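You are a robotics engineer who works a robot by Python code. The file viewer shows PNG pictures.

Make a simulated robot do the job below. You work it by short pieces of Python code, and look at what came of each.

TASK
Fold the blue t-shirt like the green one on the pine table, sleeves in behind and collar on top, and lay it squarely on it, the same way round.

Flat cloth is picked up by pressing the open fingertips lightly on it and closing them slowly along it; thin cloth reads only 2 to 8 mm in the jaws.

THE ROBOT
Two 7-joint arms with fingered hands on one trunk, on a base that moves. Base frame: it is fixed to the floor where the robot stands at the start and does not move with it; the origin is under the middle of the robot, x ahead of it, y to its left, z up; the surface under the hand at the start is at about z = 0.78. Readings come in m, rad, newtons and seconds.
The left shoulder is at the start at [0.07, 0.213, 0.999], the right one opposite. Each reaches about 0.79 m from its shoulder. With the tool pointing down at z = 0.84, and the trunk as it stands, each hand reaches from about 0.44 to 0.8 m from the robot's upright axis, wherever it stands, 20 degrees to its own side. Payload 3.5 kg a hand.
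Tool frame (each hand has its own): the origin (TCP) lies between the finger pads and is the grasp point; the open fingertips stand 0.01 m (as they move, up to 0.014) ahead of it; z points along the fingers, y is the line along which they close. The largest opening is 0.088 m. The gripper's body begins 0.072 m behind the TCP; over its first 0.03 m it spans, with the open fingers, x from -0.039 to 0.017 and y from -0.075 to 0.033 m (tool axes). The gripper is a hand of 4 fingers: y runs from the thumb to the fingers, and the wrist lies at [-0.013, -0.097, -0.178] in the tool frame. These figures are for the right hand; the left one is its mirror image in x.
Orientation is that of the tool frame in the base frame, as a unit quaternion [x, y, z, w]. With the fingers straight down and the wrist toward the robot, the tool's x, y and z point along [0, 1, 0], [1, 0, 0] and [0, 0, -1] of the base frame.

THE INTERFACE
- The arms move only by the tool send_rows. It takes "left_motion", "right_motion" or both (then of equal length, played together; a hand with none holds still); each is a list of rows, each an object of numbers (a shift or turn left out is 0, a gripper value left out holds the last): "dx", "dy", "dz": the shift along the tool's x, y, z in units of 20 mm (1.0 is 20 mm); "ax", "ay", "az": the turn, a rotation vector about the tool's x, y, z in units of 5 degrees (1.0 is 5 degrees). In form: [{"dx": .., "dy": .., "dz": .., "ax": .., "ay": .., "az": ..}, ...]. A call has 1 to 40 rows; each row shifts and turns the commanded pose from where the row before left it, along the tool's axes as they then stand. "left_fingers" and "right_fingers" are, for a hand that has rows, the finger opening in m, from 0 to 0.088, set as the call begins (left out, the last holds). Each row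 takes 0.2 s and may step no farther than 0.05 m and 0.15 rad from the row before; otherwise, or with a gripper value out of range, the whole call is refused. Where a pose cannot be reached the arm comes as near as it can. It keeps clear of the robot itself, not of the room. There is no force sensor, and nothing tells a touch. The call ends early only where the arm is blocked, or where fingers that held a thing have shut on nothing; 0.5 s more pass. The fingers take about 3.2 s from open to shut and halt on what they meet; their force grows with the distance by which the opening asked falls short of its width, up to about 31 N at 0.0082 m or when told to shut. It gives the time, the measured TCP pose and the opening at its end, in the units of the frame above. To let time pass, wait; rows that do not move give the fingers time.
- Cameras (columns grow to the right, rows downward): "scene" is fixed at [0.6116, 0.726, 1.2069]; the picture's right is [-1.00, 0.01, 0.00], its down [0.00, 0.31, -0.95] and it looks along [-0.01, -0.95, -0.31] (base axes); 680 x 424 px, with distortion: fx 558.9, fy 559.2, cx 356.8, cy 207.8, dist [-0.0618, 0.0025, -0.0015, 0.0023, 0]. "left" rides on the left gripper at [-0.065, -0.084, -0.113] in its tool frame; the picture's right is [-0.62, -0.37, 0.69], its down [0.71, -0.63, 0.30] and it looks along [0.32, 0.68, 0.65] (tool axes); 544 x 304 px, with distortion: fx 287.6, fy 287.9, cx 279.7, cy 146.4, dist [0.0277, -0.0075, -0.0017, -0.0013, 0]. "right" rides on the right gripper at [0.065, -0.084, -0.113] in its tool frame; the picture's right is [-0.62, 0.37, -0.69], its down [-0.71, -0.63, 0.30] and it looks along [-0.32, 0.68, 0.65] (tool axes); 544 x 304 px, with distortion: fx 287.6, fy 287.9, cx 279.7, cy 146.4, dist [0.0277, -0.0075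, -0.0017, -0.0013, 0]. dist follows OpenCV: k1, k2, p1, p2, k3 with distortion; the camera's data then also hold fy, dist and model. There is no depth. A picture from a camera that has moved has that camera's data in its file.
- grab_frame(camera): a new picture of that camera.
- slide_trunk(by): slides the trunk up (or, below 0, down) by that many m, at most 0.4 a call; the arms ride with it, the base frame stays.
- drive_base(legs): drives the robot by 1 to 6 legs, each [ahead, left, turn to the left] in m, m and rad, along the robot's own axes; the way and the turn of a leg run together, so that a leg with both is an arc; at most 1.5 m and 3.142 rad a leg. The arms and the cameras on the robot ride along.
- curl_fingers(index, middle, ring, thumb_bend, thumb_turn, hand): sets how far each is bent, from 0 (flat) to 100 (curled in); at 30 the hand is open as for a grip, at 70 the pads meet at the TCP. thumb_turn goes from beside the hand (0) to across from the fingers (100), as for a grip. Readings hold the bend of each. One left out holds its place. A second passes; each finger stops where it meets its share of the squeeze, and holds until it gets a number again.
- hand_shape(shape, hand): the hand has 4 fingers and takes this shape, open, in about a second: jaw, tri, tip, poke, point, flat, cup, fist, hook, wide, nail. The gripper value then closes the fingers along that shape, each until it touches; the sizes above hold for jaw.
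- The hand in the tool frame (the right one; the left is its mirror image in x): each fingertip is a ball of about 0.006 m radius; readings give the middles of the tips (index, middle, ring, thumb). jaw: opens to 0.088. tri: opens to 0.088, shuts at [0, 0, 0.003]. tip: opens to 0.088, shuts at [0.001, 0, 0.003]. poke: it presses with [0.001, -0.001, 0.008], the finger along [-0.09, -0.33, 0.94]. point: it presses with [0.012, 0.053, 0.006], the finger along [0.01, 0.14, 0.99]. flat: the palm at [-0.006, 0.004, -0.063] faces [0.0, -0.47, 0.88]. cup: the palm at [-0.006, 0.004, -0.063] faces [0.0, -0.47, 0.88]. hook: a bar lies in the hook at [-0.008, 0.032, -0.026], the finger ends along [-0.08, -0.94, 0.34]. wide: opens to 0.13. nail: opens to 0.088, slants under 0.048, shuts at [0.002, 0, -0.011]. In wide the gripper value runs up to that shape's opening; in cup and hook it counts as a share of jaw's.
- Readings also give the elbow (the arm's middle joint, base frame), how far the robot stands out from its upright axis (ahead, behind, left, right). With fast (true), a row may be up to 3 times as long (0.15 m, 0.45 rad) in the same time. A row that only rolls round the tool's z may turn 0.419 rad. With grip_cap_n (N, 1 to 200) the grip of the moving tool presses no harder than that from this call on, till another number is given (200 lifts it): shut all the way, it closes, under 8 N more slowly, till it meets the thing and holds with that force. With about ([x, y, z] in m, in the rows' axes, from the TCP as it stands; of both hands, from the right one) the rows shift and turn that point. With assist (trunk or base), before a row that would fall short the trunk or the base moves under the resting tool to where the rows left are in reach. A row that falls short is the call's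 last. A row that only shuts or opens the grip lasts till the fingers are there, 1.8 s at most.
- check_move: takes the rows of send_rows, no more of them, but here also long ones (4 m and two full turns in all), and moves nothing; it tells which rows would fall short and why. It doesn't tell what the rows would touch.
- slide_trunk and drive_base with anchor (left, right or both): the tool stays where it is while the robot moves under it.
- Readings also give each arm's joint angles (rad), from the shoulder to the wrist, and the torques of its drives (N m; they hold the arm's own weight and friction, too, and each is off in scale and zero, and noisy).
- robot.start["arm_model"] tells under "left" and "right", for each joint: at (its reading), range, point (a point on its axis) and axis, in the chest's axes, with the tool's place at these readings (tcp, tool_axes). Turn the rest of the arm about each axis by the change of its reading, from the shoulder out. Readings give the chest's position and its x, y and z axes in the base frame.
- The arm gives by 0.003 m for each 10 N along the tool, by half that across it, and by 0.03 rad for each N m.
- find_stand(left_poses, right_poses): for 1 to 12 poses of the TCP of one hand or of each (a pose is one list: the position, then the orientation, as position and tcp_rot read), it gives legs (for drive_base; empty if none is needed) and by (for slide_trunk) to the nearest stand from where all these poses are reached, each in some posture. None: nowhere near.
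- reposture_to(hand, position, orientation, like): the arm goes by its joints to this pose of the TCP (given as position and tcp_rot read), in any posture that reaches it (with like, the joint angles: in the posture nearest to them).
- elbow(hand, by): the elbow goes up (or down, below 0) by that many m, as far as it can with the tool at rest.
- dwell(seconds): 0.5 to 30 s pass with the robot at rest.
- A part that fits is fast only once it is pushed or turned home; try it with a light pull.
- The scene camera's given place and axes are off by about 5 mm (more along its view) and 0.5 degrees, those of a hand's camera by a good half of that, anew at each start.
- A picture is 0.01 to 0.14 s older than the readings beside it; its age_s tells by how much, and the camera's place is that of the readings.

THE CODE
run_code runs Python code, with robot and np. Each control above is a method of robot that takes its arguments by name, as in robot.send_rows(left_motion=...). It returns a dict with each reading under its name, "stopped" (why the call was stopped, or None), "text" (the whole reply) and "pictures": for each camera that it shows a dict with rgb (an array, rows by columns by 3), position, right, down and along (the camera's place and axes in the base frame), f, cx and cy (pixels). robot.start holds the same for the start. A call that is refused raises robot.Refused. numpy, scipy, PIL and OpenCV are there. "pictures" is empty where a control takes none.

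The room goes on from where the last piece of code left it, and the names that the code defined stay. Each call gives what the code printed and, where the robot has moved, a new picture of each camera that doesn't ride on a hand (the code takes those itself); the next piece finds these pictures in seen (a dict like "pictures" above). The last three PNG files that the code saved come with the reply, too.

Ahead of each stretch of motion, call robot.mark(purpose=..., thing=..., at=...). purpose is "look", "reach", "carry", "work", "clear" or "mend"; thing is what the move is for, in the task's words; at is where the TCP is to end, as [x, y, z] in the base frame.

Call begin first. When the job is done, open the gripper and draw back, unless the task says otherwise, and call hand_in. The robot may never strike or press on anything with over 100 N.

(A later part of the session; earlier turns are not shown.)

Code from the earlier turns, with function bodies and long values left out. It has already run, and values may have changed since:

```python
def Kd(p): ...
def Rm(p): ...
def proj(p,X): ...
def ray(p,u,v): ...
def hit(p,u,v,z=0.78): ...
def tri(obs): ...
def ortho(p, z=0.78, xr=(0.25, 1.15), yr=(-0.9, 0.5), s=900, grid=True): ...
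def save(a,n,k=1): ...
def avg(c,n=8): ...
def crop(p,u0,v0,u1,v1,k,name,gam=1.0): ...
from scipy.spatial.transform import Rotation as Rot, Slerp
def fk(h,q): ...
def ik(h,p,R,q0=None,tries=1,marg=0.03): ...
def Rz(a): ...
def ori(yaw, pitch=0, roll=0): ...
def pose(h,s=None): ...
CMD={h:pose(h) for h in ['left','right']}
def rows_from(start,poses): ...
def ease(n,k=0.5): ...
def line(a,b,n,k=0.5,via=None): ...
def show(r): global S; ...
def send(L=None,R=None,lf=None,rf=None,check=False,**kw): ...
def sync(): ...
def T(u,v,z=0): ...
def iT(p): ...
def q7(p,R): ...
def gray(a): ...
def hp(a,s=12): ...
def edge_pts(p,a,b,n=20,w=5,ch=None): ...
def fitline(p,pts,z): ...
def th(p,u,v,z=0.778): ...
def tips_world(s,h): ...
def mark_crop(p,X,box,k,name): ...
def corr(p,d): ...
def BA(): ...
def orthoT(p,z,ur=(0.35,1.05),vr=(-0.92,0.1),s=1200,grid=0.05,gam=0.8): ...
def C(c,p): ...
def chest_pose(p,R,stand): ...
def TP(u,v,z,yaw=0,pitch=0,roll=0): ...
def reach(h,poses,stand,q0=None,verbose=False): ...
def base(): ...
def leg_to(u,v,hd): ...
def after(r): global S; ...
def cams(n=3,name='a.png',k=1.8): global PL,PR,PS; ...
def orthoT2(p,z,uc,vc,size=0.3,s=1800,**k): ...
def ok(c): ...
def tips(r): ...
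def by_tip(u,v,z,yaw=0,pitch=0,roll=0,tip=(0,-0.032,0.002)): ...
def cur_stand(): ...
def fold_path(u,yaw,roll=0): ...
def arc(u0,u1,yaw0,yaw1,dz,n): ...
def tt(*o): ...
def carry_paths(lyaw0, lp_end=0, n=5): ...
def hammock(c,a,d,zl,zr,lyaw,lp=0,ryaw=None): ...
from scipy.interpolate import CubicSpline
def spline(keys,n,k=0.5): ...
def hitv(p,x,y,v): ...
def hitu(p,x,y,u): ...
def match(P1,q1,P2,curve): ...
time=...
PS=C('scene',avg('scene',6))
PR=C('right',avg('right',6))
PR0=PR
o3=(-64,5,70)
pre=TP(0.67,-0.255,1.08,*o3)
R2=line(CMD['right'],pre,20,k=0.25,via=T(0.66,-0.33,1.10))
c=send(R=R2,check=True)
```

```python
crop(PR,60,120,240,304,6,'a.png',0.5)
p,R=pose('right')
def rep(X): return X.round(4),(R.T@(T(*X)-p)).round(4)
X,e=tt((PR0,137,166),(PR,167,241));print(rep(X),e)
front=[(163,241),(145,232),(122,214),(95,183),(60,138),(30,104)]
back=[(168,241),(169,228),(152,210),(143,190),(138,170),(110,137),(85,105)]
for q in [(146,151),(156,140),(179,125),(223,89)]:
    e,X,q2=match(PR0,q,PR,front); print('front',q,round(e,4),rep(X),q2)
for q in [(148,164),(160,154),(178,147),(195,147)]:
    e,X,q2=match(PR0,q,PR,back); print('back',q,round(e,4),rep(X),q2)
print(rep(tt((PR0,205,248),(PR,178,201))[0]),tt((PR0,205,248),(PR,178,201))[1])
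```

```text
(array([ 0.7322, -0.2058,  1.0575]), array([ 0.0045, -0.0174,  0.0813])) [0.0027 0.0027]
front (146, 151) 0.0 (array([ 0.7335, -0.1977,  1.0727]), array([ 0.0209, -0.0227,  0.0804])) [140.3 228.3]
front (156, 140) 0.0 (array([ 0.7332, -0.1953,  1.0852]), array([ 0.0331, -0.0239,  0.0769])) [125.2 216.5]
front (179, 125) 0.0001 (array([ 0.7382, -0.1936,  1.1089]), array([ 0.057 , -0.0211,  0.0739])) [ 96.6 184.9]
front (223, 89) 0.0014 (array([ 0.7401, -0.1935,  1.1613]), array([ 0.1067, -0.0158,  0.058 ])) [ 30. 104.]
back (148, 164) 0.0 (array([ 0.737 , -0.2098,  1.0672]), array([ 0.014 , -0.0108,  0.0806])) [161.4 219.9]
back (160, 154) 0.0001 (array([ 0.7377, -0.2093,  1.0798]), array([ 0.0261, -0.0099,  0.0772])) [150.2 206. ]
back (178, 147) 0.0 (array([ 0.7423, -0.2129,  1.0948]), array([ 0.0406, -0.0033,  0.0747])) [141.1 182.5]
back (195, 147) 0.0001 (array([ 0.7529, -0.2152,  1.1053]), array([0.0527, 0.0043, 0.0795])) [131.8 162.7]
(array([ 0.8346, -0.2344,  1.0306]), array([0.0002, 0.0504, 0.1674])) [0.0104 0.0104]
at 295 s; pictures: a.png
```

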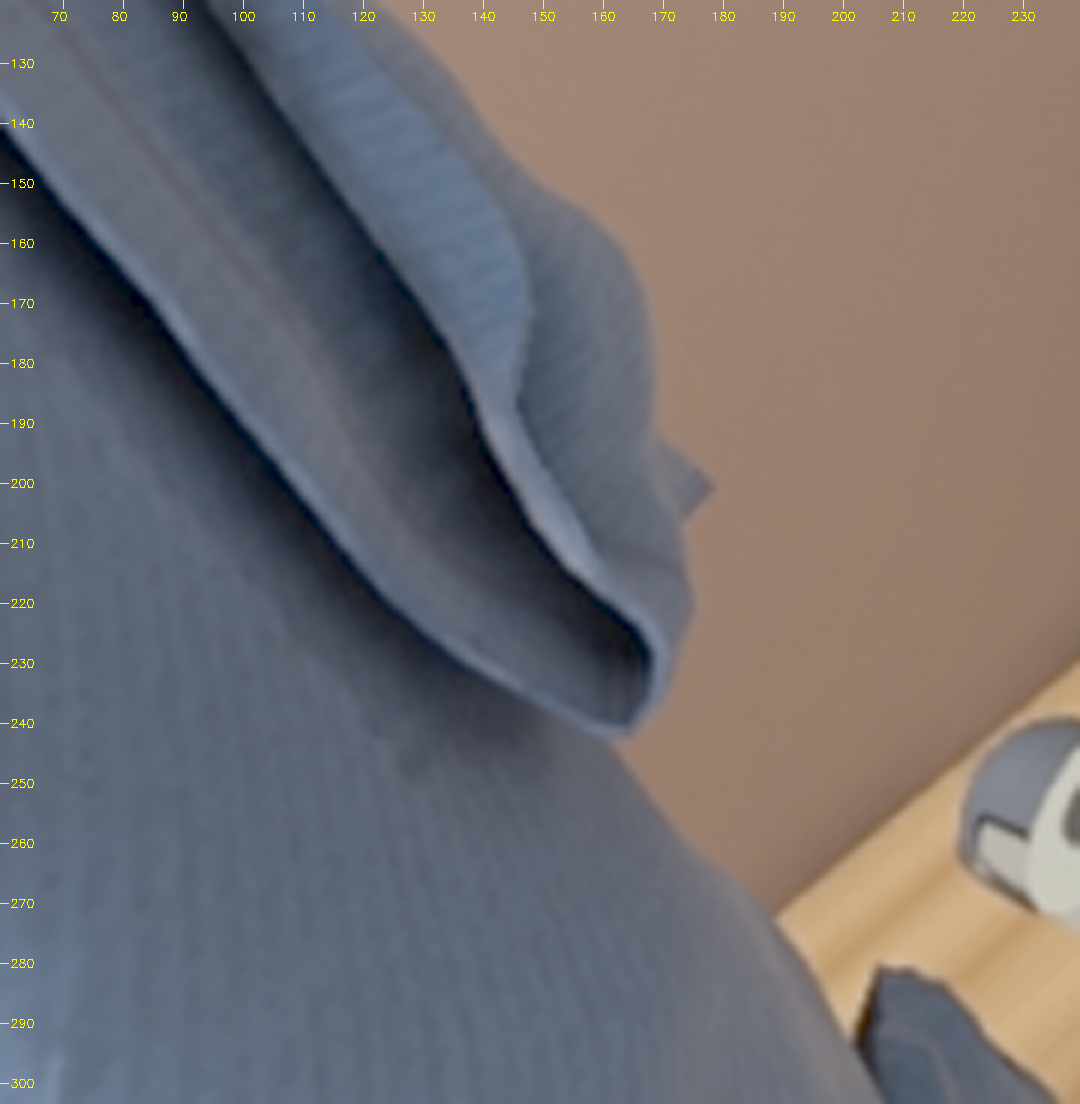

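```python
o3=(-56,5,68); tp=(0,-0.030,0.002)
a=by_tip(0.712,-0.191,1.074,*o3,tip=tp); g=by_tip(0.751,-0.188,1.069,*o3,tip=tp)
R2=line(CMD['right'],g,11,via=a[0]-T(0.008,-0.002,0))
for q in R2[::2]: print(iT(q[0]+q[1]@np.array(tp)).round(3))
c=send(R=R2,check=True);print(c['text'][:100])
if ok(c):
    r=send(R=R2)
    cams(4,'a.png')
    crop(PR,140,120,340,304,5,'b.png',0.5)
```

```text
[ 0.664 -0.223  1.076]
[ 0.68  -0.212  1.075]
[ 0.7   -0.2    1.074]
[ 0.721 -0.192  1.072]
[ 0.739 -0.189  1.07 ]
[ 0.751 -0.188  1.069]
every row is in reach
right fingertips at the last pose, as now bent (base frame): [[0.819, 0.039, 1
t 298.1 stopped None base [0.1653, -0.1975, 0.335] chest z 1.2707 out [0.7, 0.26, 0.27, 0.27]
left [0.7745 0.0945 1.3654] err mm [-3.5  0.7  0.4] rot err [-0.4 -0.2 -0.1] w 0.0 q [2.545, 0.026, 0.222, 1.049, -0.351, -0.693, -1.356] tq [14.48, 0.7, 1.1, -5.58, -0.28, 0.51, -0.1]
right [0.7915 0.0535 1.0738] err mm [-2.1  0.6  1.4] rot err [ 0.  -0.1  0.1] w 0.0483 q [0.724, -0.108, 2.171, 1.267, -0.965, 0.801, -1.752] tq [12.67, -3.85, 2.95, 5.3, -0.08, -0.69, -0.05]
at 299 s; pictures: scene, a.png, b.png
```

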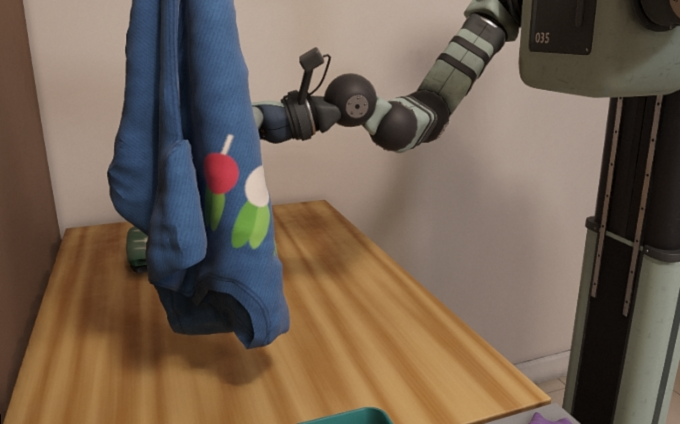

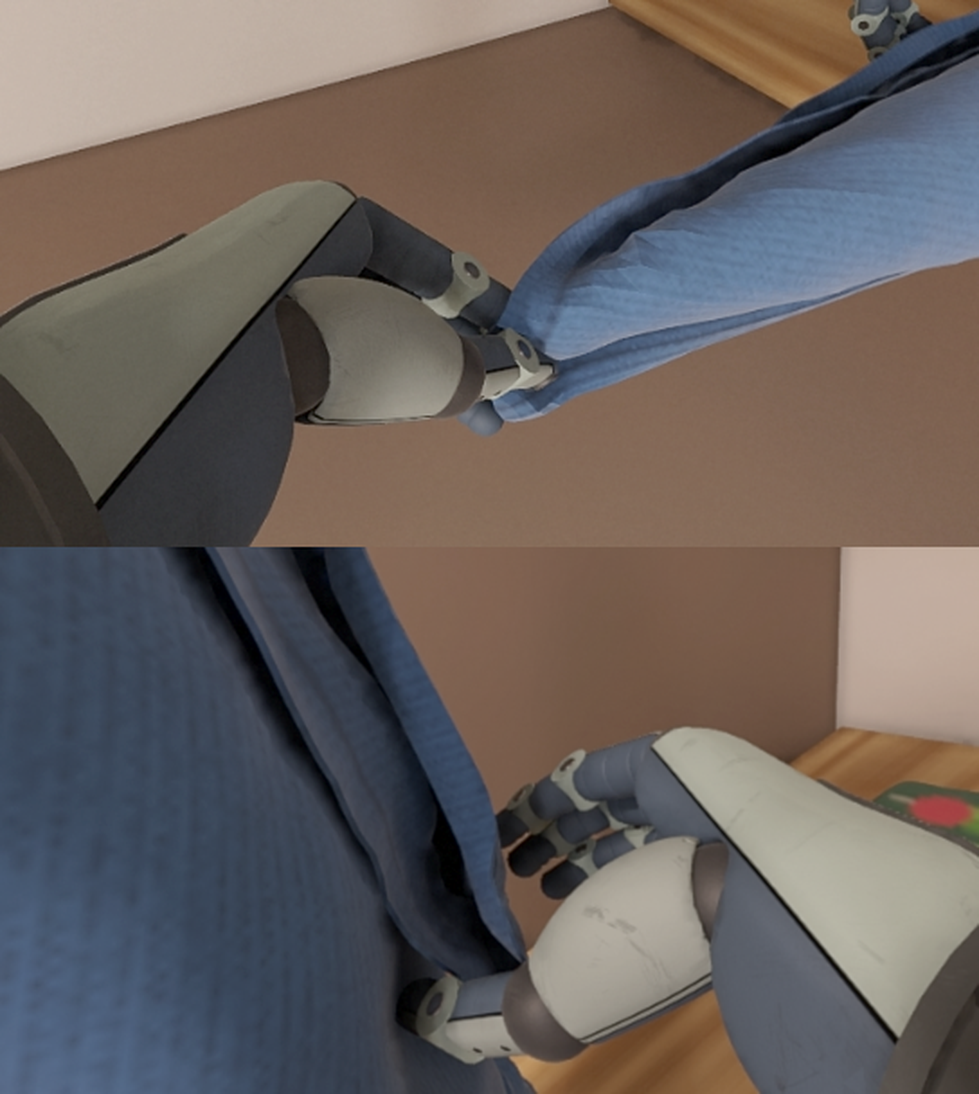

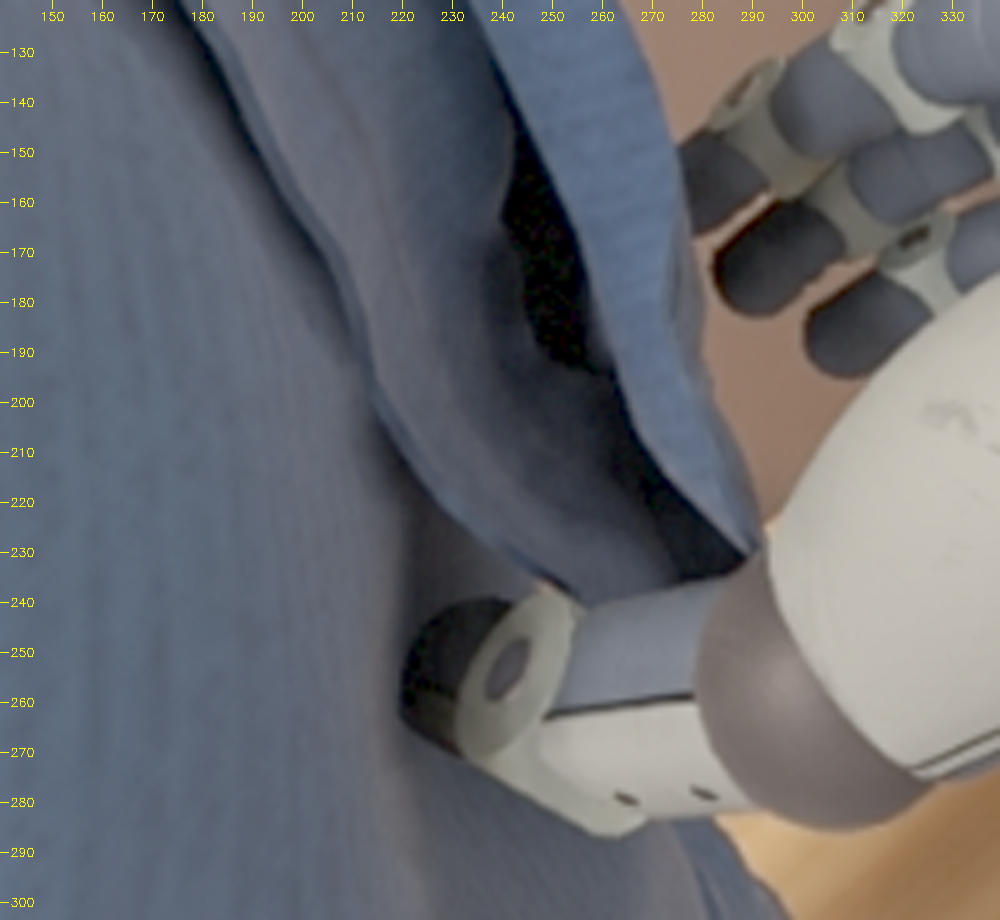

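```python
r=send(R=[CMD['right']],rf=0.0); tips(r)
PR=C('right',avg('right',2)); crop(PR,140,120,340,304,5,'b.png',0.5)
print(iT(CMD['right'][0]))
l0=iT(CMD['left'][0]); r0=iT(CMD['right'][0]); l1=np.array([0.83,-0.088,1.31]); d0=r0-l0; d1=np.array([0,-0.305,0])
print(np.linalg.norm(d0))
n=20; ts=np.clip(ease(n,0.5),0,1)
slL=Slerp([0,1],Rot.from_matrix([CMD['left'][1],TP(0,0,0,-85,0,52)[1]])); slR=Slerp([0,1],Rot.from_matrix([CMD['right'][1],TP(0,0,0,0,42,0)[1]]))
L=[];Rr=[]
for t in ts:
    a=d0/np.linalg.norm(d0)*(1-t)+d1/np.linalg.norm(d1)*t; a/=np.linalg.norm(a); d=a*(np.linalg.norm(d0)*(1-t)+np.linalg.norm(d1)*t)
    ll=l0+(l1-l0)*np.array([t,t,t**1.5])
    L.append((T(*ll),slL(t).as_matrix())); Rr.append((T(*(ll+d)),slR(t).as_matrix()))
c=send(L=L,R=Rr,check=True);print(c['text'][:300])
```

```text
t 302.1 stopped None base [0.1653, -0.1975, 0.335] chest z 1.2707 out [0.7, 0.26, 0.27, 0.27]
left [0.7743 0.0946 1.3655] err mm [-3.7  0.8  0.5] rot err [-0.3 -0.2  0. ] w 0.0 q [2.545, 0.026, 0.222, 1.049, -0.351, -0.695, -1.356] tq [13.96, 0.75, 1.01, -5.6, -0.21, 0.54, -0.09]
right [0.7914 0.0534 1.0738] err mm [-2.2  0.5  1.4] rot err [ 0.  -0.1  0.1] w 0.0 q [0.724, -0.108, 2.173, 1.267, -0.965, 0.801, -1.754] tq [13.13, -4.17, 2.55, 4.96, -0.12, -0.66, -0.04]
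left tips z tool [0.0042, 0.0034, 0.0, 0.0009] y [0.0044, -0.0008, -0.0017, 0.0015] bend [68.0, 71.0, 72.0, 70.0, 100.0]
right tips z tool [0.0039, 0.0038, -0.0001, 0.0036] y [0.0037, -0.0008, -0.0012, -0.0057] bend [69.0, 71.0, 72.0, 70.0, 100.0]
[ 0.7661381  -0.2137593   1.07236103]
0.2958948051242593
every row is in reach
left fingertips at the last pose, as now bent (base frame): [[0.81, 0.188, 1.303], [0.818, 0.196, 1.317], [0.821, 0.2, 1.329], [0.811, 0.192, 1.31]]
right fingertips at the last pose, as now bent (base frame): [[0.915, -0.087, 1.311], [0.915, -0.103, 1.308], [0.918, -0.117, 1.3
at 303 s; pictures: scene, b.png
```

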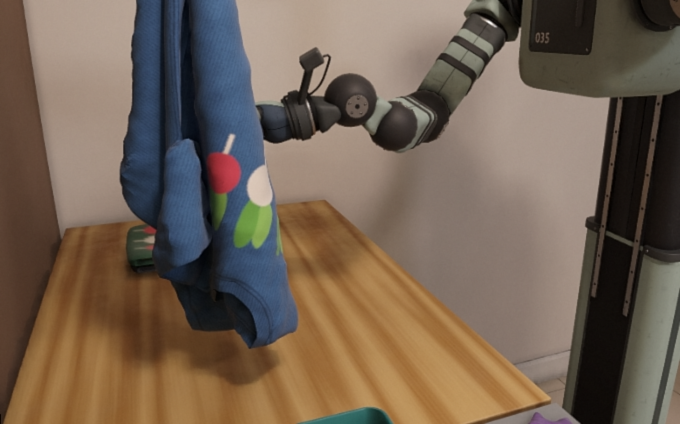

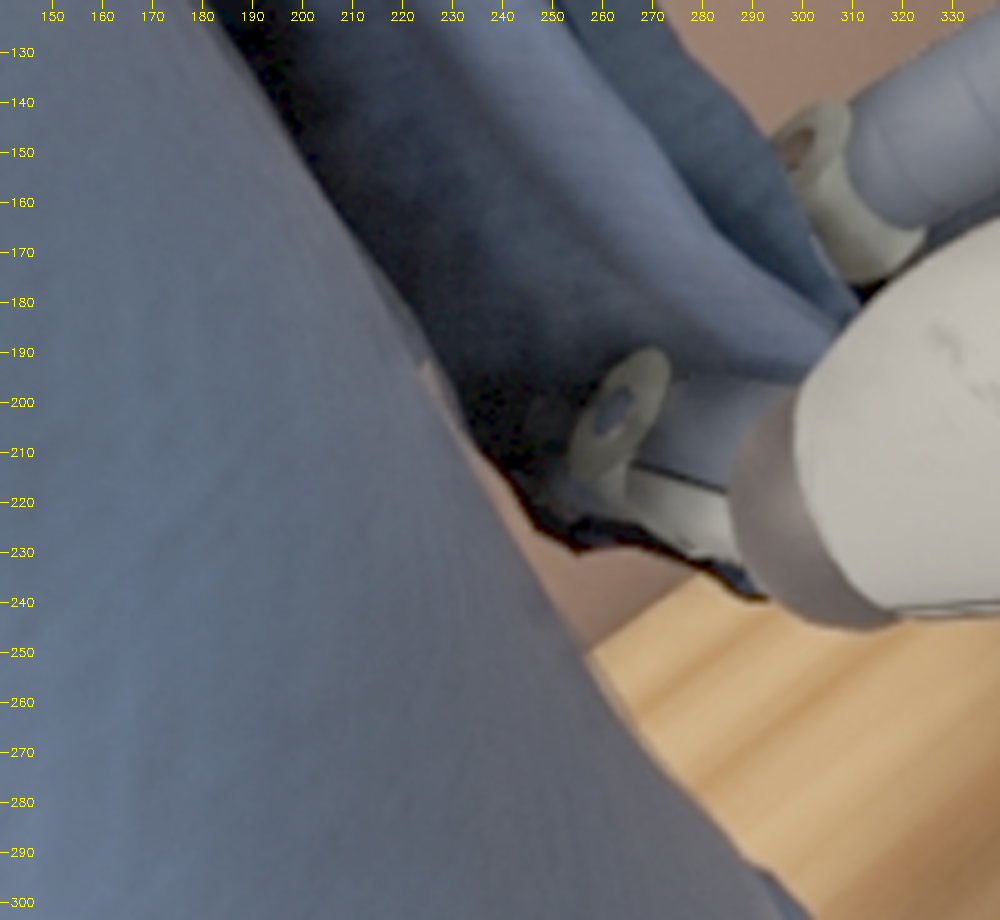

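```python
robot.mark(purpose='mend',thing='blue t-shirt, spread by its hem corners',at=Rr[-1][0].tolist())
r=send(L=L,R=Rr); tips(r)
time.sleep(2.5)
cams(4,'a.png')
crop(PS,20,0,280,380,3,'b.png',0.6)
```

```text
t 307.8 stopped None base [0.1653, -0.1975, 0.335] chest z 1.2701 out [0.76, 0.26, 0.34, 0.41]
left [0.809  0.1924 1.3116] err mm [-3.1 -0.3  1.6] rot err [-0.1 -0.1  0.2] w 0.0 q [2.316, 0.22, 0.19, 0.942, -0.483, -0.518, -1.524] tq [15.79, -1.87, 1.6, -5.2, -0.35, 0.57, -0.04]
right [ 0.9117 -0.0949  1.3111] err mm [-1.7  0.1  1.1] rot err [ 0.2 -0.1 -0.1] w 0.0 q [1.555, 0.51, 2.126, 1.349, 0.668, 0.88, -1.546] tq [16.87, 0.05, 5.77, 1.11, -1.22, 0.13, -0.01]
left tips z tool [0.0042, 0.0034, 0.0, 0.0009] y [0.0044, -0.0008, -0.0017, 0.0015] bend [68.0, 71.0, 72.0, 70.0, 100.0]
right tips z tool [0.0039, 0.0028, -0.0003, 0.0036] y [0.0037, -0.002, -0.0014, -0.0057] bend [68.0, 72.0, 72.0, 70.0, 100.0]
at 310 s; pictures: scene, a.png, b.png
```

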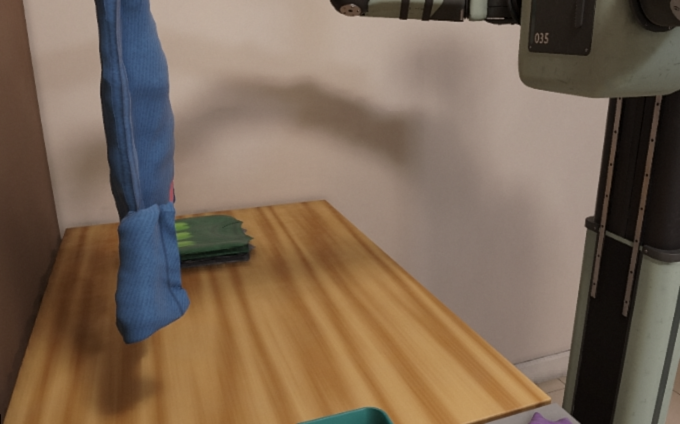

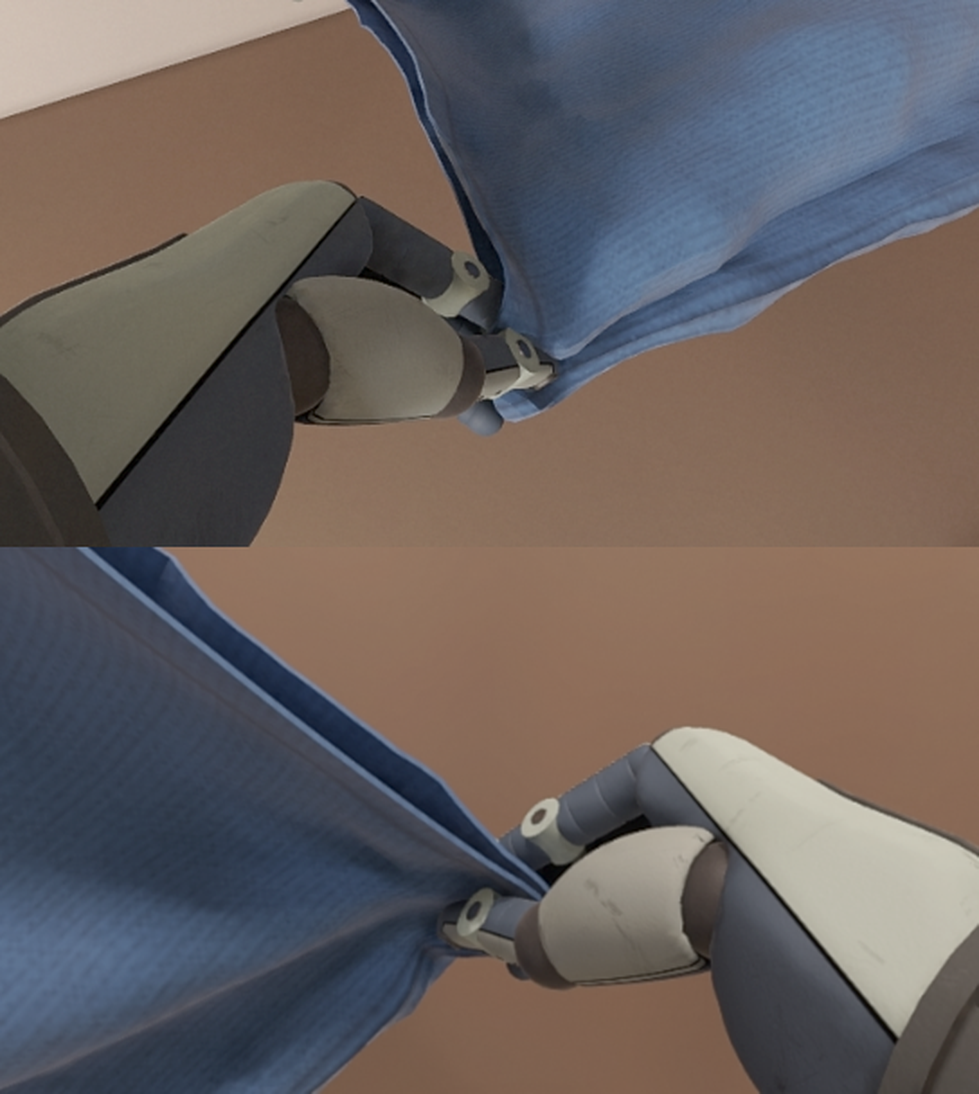

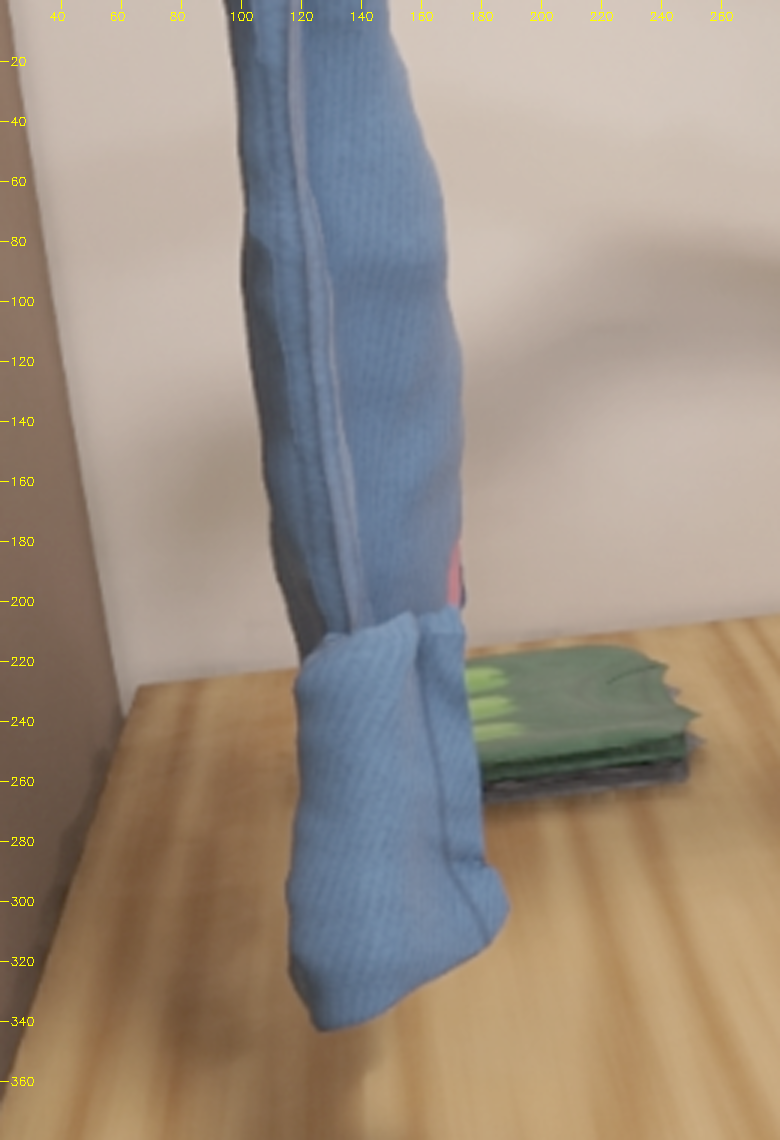

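```python
vl=-0.088; vr=-0.405
kl=[(0.83,vl,1.31,-85,0,52),(0.885,vl,1.285,-82,0,62)]
kr=[(0.83,-0.393,1.31,0,42,0),(0.885,vr,1.285,0,50,0)]
L1=line(CMD['left'],TP(*kl[1]),7); R1=line(CMD['right'],TP(*kr[1]),7)
uz=[(0.885,1.285),(0.83,1.225),(0.70,1.095),(0.56,0.955),(0.45,0.848),(0.383,0.803)]
ol=[(-82,0,62),(-83,0,58),(-85,0,50),(-88,0,42),(-90,0,37),(-90,0,35)]
orr=[(0,50,0),(2,48,0),(8,43,0),(18,36,0),(30,28,-5),(38,22,-10)]
def spl2(keys,n,k=0.5):
    keys=np.array(keys,float); d=np.r_[0,np.cumsum(np.linalg.norm(np.diff(keys[:,:3],axis=0),axis=1)+1e-6)]
    cs=CubicSpline(d/d[-1],keys,bc_type='natural'); return [TP(*cs(t)) for t in np.clip(ease(n,k),0,1)]
L2=spl2([(u,vl,z,*o) for (u,z),o in zip(uz,ol)],30,0.3); R2=spl2([(u,vr,z,*o) for (u,z),o in zip(uz,orr)],30,0.3)
c=send(L=L1+L2,R=R1+R2,check=True);print(c['text'][:600])
print(max(np.linalg.norm(a[0]-b[0]) for a,b in zip(L2[1:],L2)))
```

```text
every row is in reach
left fingertips at the last pose, as now bent (base frame): [[0.387, 0.04, 0.796], [0.399, 0.048, 0.805], [0.406, 0.053, 0.816], [0.39, 0.044, 0.801]]
right fingertips at the last pose, as now bent (base frame): [[0.493, -0.247, 0.8], [0.502, -0.26, 0.801], [0.512, -0.269, 0.806], [0.491, -0.257, 0.798]]
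0.027188496246956906
at 310 s; pictures: scene
```

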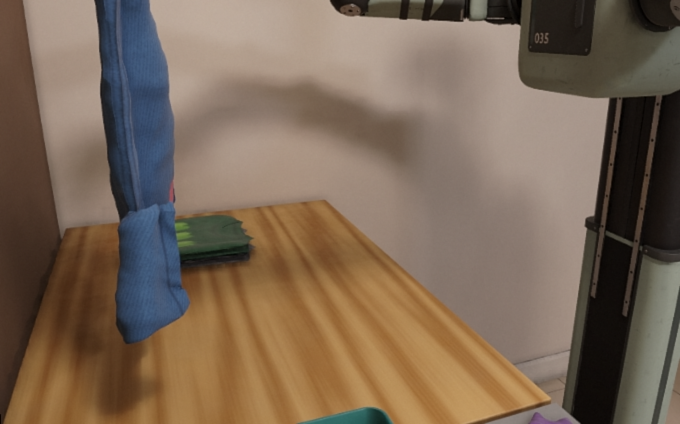

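```python
robot.mark(purpose='mend',thing='blue t-shirt, laid flat face down',at=R2[-1][0].tolist())
r=send(L=L1,R=R1)
time.sleep(2)
cams(4,'a.png')
crop(PS,20,0,280,380,3,'b.png',0.6)
```

```text
t 311.8 stopped None base [0.1653, -0.1975, 0.335] chest z 1.2701 out [0.81, 0.26, 0.32, 0.4]
left [0.861  0.2105 1.2861] err mm [-3.  -0.5  1.1] rot err [-0.2 -0.2  0.1] w 0.0 q [2.124, 0.169, 0.194, 0.752, -0.461, -0.346, -1.597] tq [17.64, -0.23, 1.29, -5.51, -0.34, 0.61, -0.09]
right [ 0.9668 -0.0881  1.2867] err mm [-2.5 -0.1  1.7] rot err [-0.  -0.4  0.2] w 0.0 q [1.543, 0.49, 1.88, 1.169, 0.206, 0.686, -1.716] tq [17.58, 0.77, 6.05, 0.94, -1.3, 0.05, 0.0]
at 314 s; pictures: scene, a.png, b.png
```

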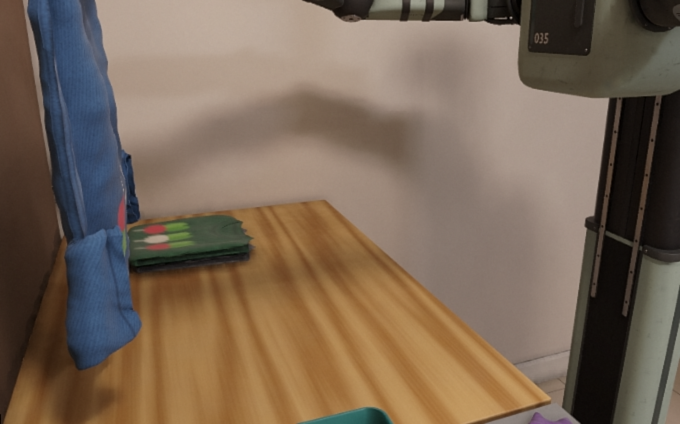

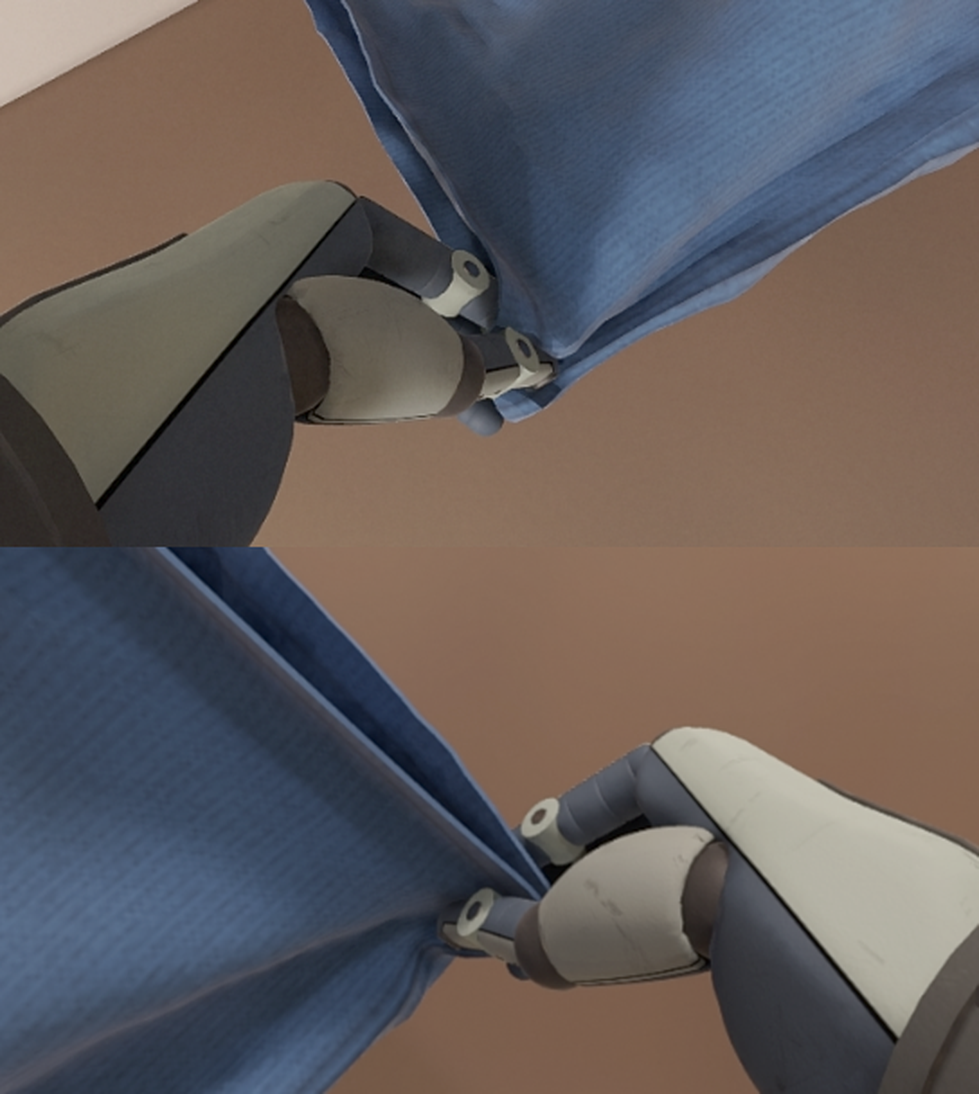

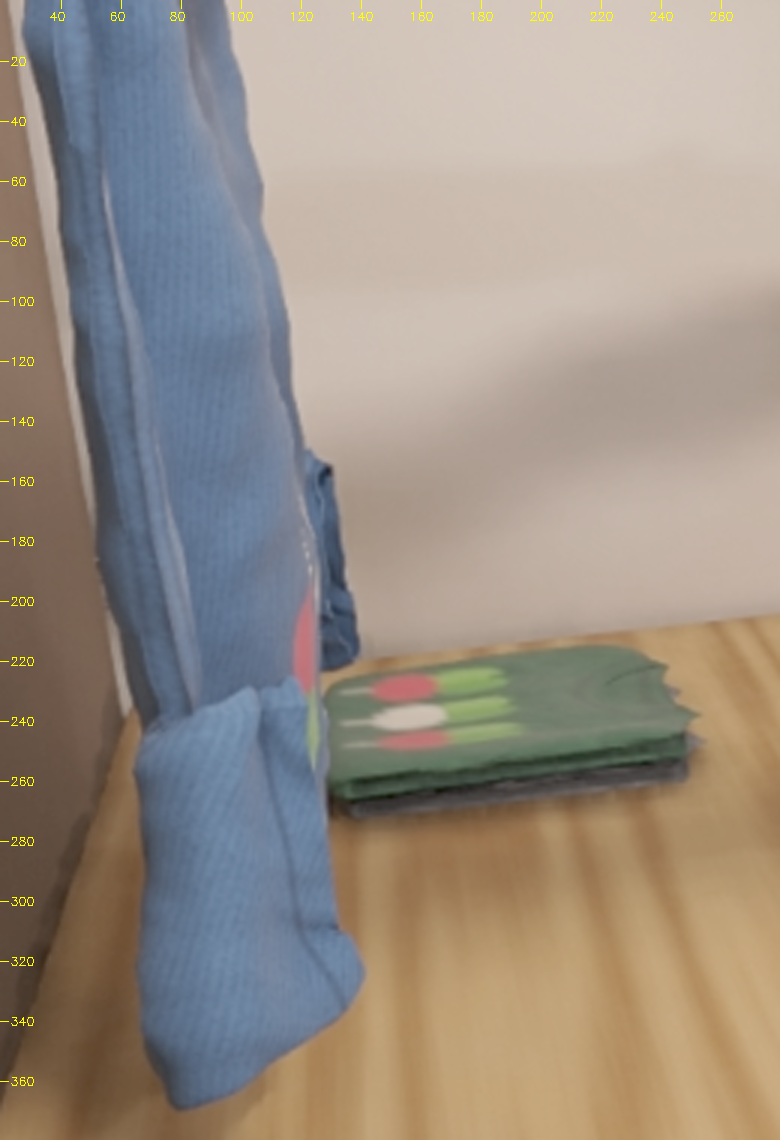

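```python
vrs=[-0.405,-0.407,-0.409,-0.410,-0.410,-0.410]
R2=spl2([(u,v,z,*o) for (u,z),v,o in zip(uz,vrs,orr)],30,0.3)
c=send(L=L2,R=R2,check=True);print(c['text'][:100])
if ok(c):
    r=send(L=L2,R=R2)
    cams(4,'a.png')
    save(orthoT(PS,0.784,(0.33,1.0),(-0.8,0.08),1100),'b.png')
```

```text
every row is in reach
left fingertips at the last pose, as now bent (base frame): [[0.387, 0.039, 0.
t 320.7 stopped None base [0.1653, -0.1975, 0.335] chest z 1.2702 out [0.39, 0.26, 0.42, 0.52]
left [0.3876 0.0434 0.8033] err mm [-2.9 -0.8  0.3] rot err [-0.1 -0.1 -0.1] w 0.0 q [1.264, 0.475, -0.024, 2.044, -1.248, 0.485, -3.009] tq [8.1, 1.03, -0.25, 2.42, -0.84, -0.19, -0.07]
right [ 0.4964 -0.2591  0.803 ] err mm [-1.   0.4  0. ] rot err [0.1 0.2 0.1] w 0.0 q [0.454, 1.019, 1.094, 2.018, -1.023, 0.302, -2.672] tq [3.94, 5.07, 1.66, 3.48, -0.65, -0.26, -0.04]
at 321 s; pictures: scene, a.png, b.png
```

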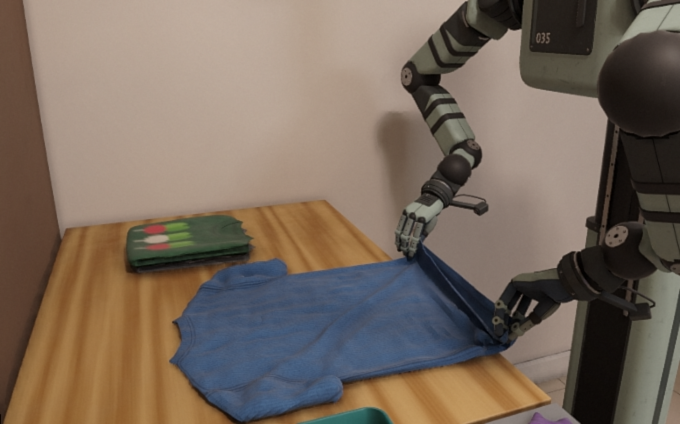

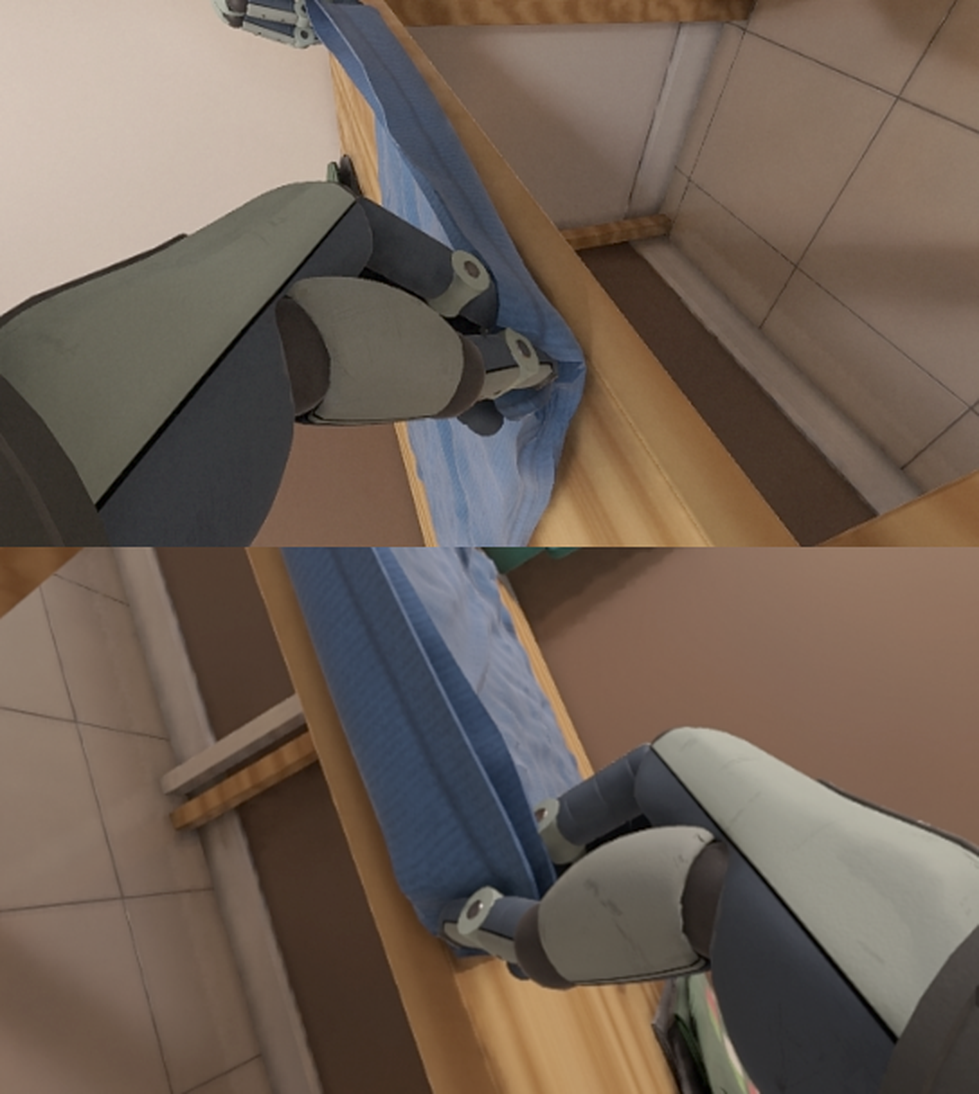

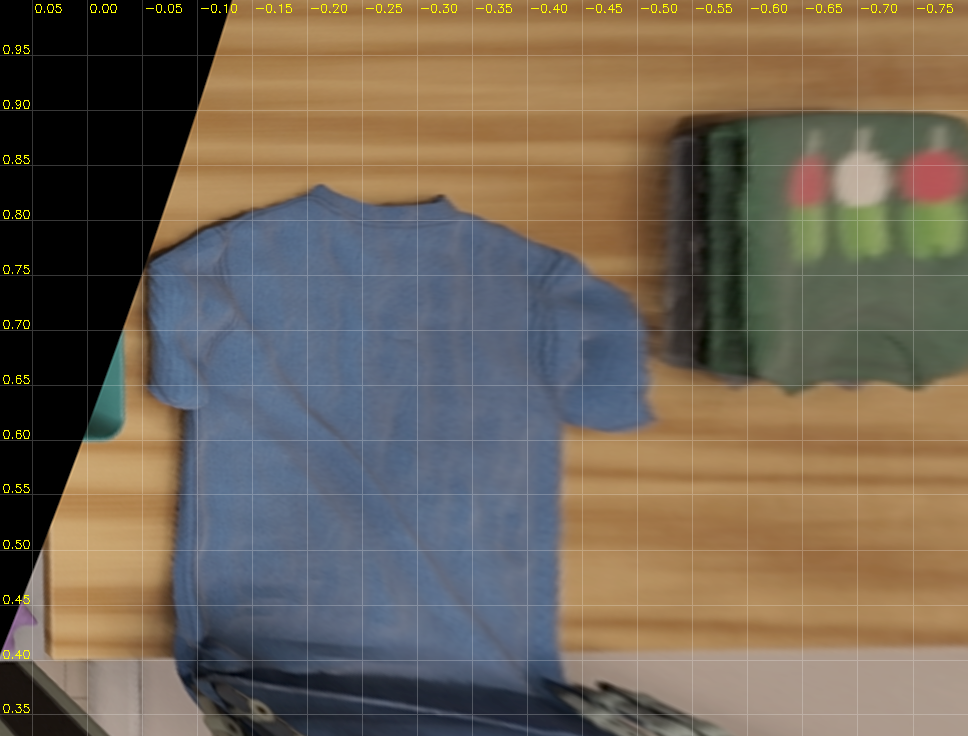

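```python
gl=TP(0.374,-0.085,0.790,-88,0,33); gr=TP(0.372,-0.412,0.790,36,24,-10)
L=line(CMD['left'],gl,3); Rr=line(CMD['right'],gr,3)
L+=[gl]*4; Rr+=[gr]*4
el=TP(0.372,-0.06,0.90,-75,0,10); er=TP(0.372,-0.42,0.90,50,10,-5)
L3=line(gl,el,8,via=T(0.335,-0.075,0.83)); R3=line(gr,er,8,via=T(0.325,-0.43,0.82))
c=send(L=L+L3,R=Rr+R3,check=True);print(c['text'][:300])
```

```text
every row is in reach
left fingertips at the last pose, as now bent (base frame): [[0.367, 0.061, 0.895], [0.378, 0.073, 0.898], [0.387, 0.082, 0.904], [0.37, 0.067, 0.898]]
right fingertips at the last pose, as now bent (base frame): [[0.486, -0.265, 0.897], [0.497, -0.277, 0.898], [0.51, -0.283, 0
at 321 s; pictures: scene
```

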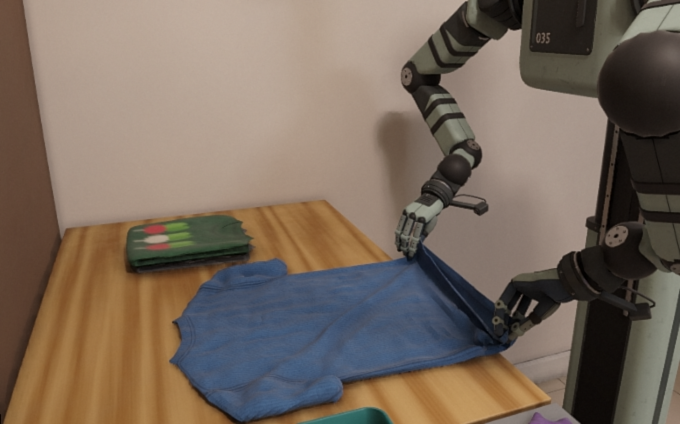

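```python
el=TP(0.385,-0.055,0.93,-70,0,5); er=TP(0.385,-0.43,0.93,50,5,0)
L3=spl2([(0.374,-0.085,0.79,-88,0,33),(0.348,-0.08,0.815,-86,0,25),(0.348,-0.068,0.87,-78,0,12),(0.385,-0.055,0.93,-70,0,5)],11)
R3=spl2([(0.372,-0.412,0.79,36,24,-10),(0.345,-0.447,0.805,42,18,-6),(0.348,-0.452,0.865,48,10,0),(0.385,-0.43,0.93,50,5,0)],11)
c=send(L=L+L3,R=Rr+R3,check=True);print(c['text'][:300])
if ok(c):
    robot.mark(purpose='clear',thing='hem of the blue t-shirt',at=er[0].tolist())
    r=send(L=L+L3,R=Rr+R3,lf=0.036,rf=0.036)
    cams(4,'a.png')
    save(orthoT(PS,0.784,(0.30,0.95),(-0.7,0.08),1300),'b.png')
```

```text
every row is in reach
left fingertips at the last pose, as now bent (base frame): [[0.378, 0.07, 0.925], [0.387, 0.083, 0.927], [0.396, 0.092, 0.932], [0.38, 0.076, 0.928]]
right fingertips at the last pose, as now bent (base frame): [[0.501, -0.27, 0.927], [0.513, -0.282, 0.927], [0.526, -0.287, 0.
t 325.4 stopped None base [0.1653, -0.1975, 0.335] chest z 1.2705 out [0.41, 0.26, 0.39, 0.57]
left [0.3797 0.0767 0.9295] err mm [-1.7  0.7 -0.5] rot err [ 0.  -0.2 -0.3] w 0.0355 q [2.023, 0.321, -0.405, 2.442, -0.93, 0.271, -2.061] tq [9.32, -2.38, -0.26, 1.16, -0.83, -0.26, -0.02]
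right [ 0.5052 -0.2778  0.9298] err mm [-0.8 -0.1 -0.2] rot err [ 0.   0.2 -0. ] w 0.0365 q [1.101, 1.506, 1.299, 2.487, 0.274, 0.4, -2.011] tq [3.66, 3.2, 3.54, 2.93, -0.79, -0.19, -0.03]
at 325 s; pictures: scene, a.png, b.png
```

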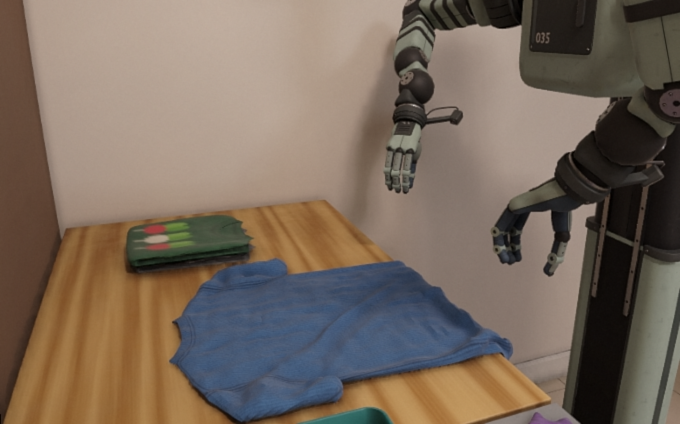

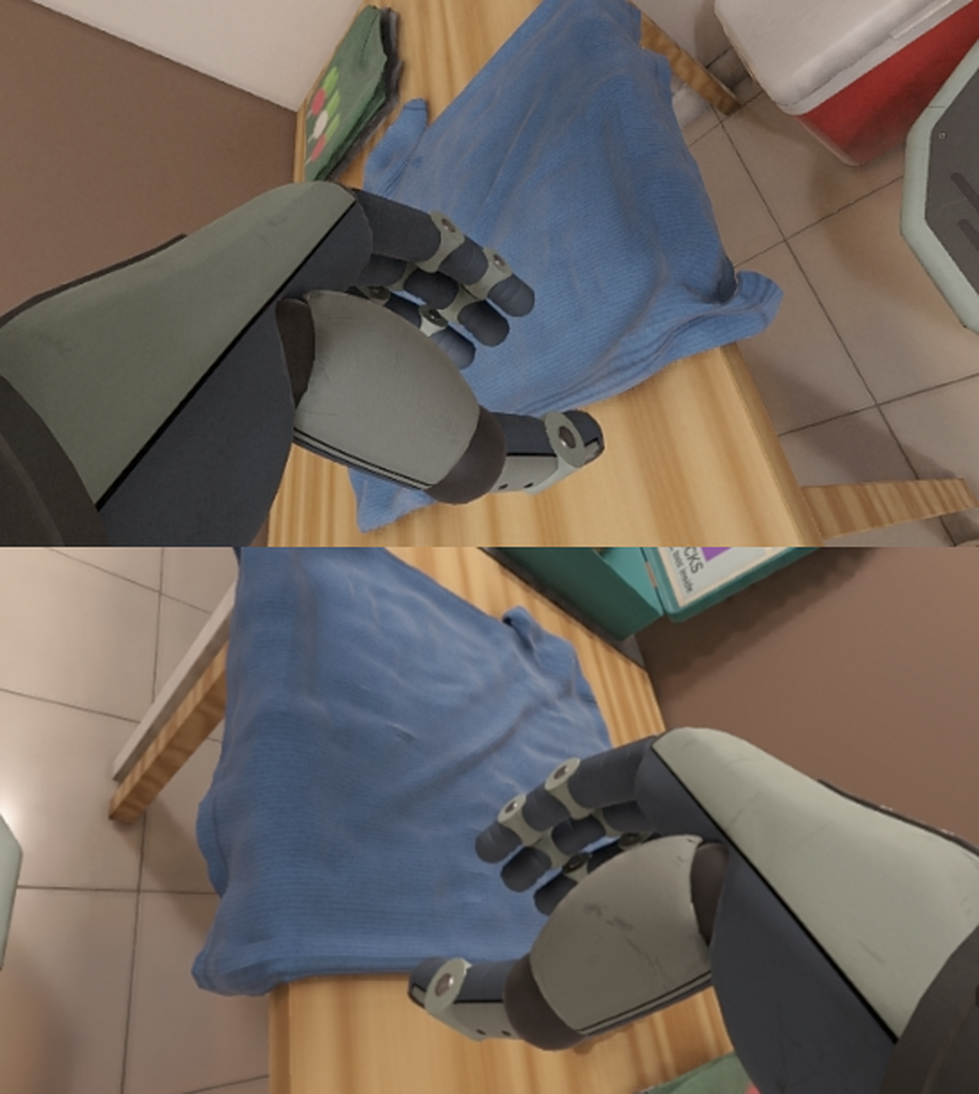

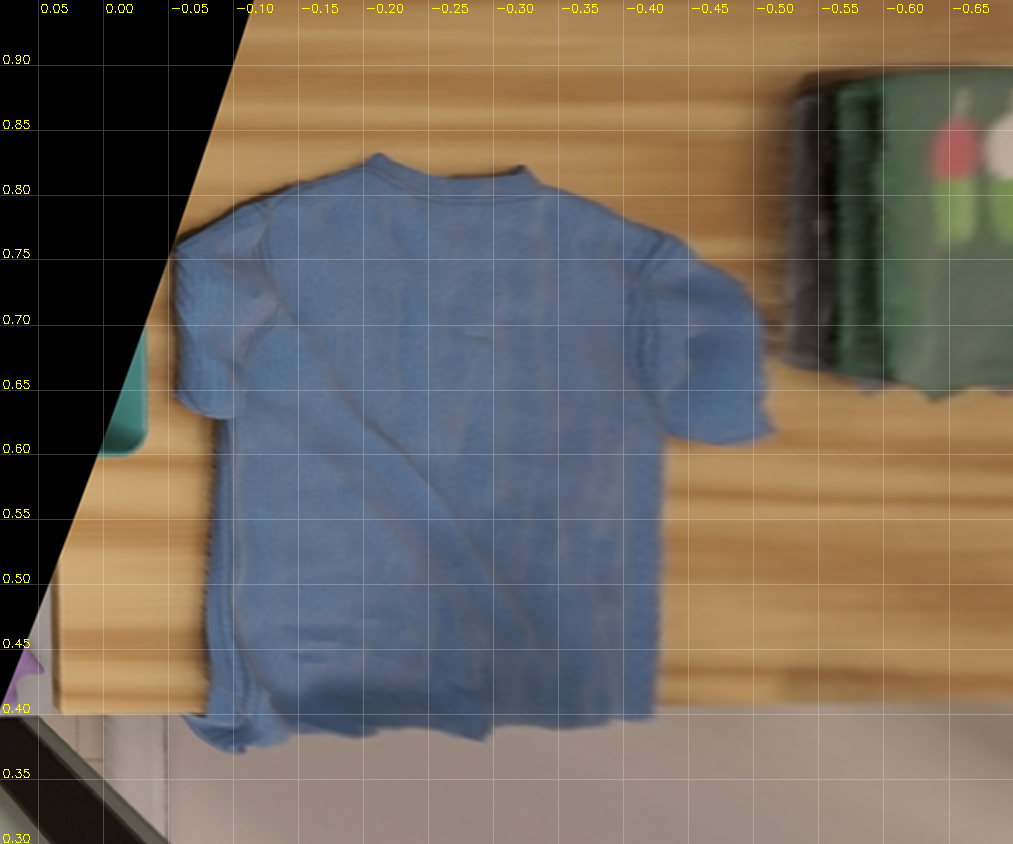

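```python
hl=TP(0.735,-0.115,1.085,-20,20); hr=TP(0.725,-0.40,1.085,20,20)
L=line(CMD['left'],hl,15); Rr=line(CMD['right'],hr,15)
c=send(L=L,R=Rr,check=True);print(c['text'][:100])
if ok(c):
    robot.mark(purpose='mend',thing='shoulders of the blue t-shirt',at=T(0.78,-0.40,0.795).tolist())
    r=send(L=L,R=Rr)
    PLh=C('left',avg('left',3));PRh=C('right',avg('right',3))
    save((255*(np.vstack([PLh['rgb'],PRh['rgb']])/255.)**0.75).astype(np.uint8),'b.png',1.8)
    r=robot.slide_trunk(by=-0.19); after(r)
    cams(4,'a.png')
```

```text
every row is in reach
left fingertips at the last pose, as now bent (base frame): [[0.752, 0.13, 1.0
t 329.0 stopped None base [0.1653, -0.1975, 0.335] chest z 1.2726 out [0.69, 0.26, 0.26, 0.48]
left [0.7296 0.135  1.0855] err mm [-1.9 -0.7  0.5] rot err [ 0.1 -0.2  0. ] w 0.0355 q [2.288, -0.009, -0.019, 1.693, -0.326, 0.363, -0.3] tq [14.53, -0.41, 0.09, -3.6, -0.5, 0.57, -0.07]
right [ 0.8153 -0.1367  1.0856] err mm [-1.4 -0.2  0.6] rot err [-0.  -0.1 -0. ] w 0.0365 q [1.496, 0.845, 1.648, 1.71, 0.646, 0.456, -1.319] tq [13.35, 0.8, 7.06, 0.6, -1.14, 0.22, -0.08]
t 331.9 stopped None base [0.1653, -0.1975, 0.335] chest z 1.0818 out [0.69, 0.26, 0.27, 0.48]
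left [0.7285 0.1351 0.896 ] err mm [0. 0. 0.] rot err [0. 0. 0.] w 0.0355 q [2.292, -0.016, -0.026, 1.691, -0.333, 0.361, -0.295] tq [13.64, 0.43, 0.06, -4.27, -0.37, 0.54, -0.03]
right [ 0.8152 -0.1362  0.8959] err mm [0. 0. 0.] rot err [0. 0. 0.] w 0.0365 q [1.478, 0.841, 1.677, 1.703, 0.66, 0.459, -1.33] tq [13.4, -0.1, 6.73, 0.26, -1.21, 0.2, -0.09]
base in table frame [ 0.09  -0.241  0.   ] -0.20591386311742
at 332 s; pictures: scene, b.png, a.png
```

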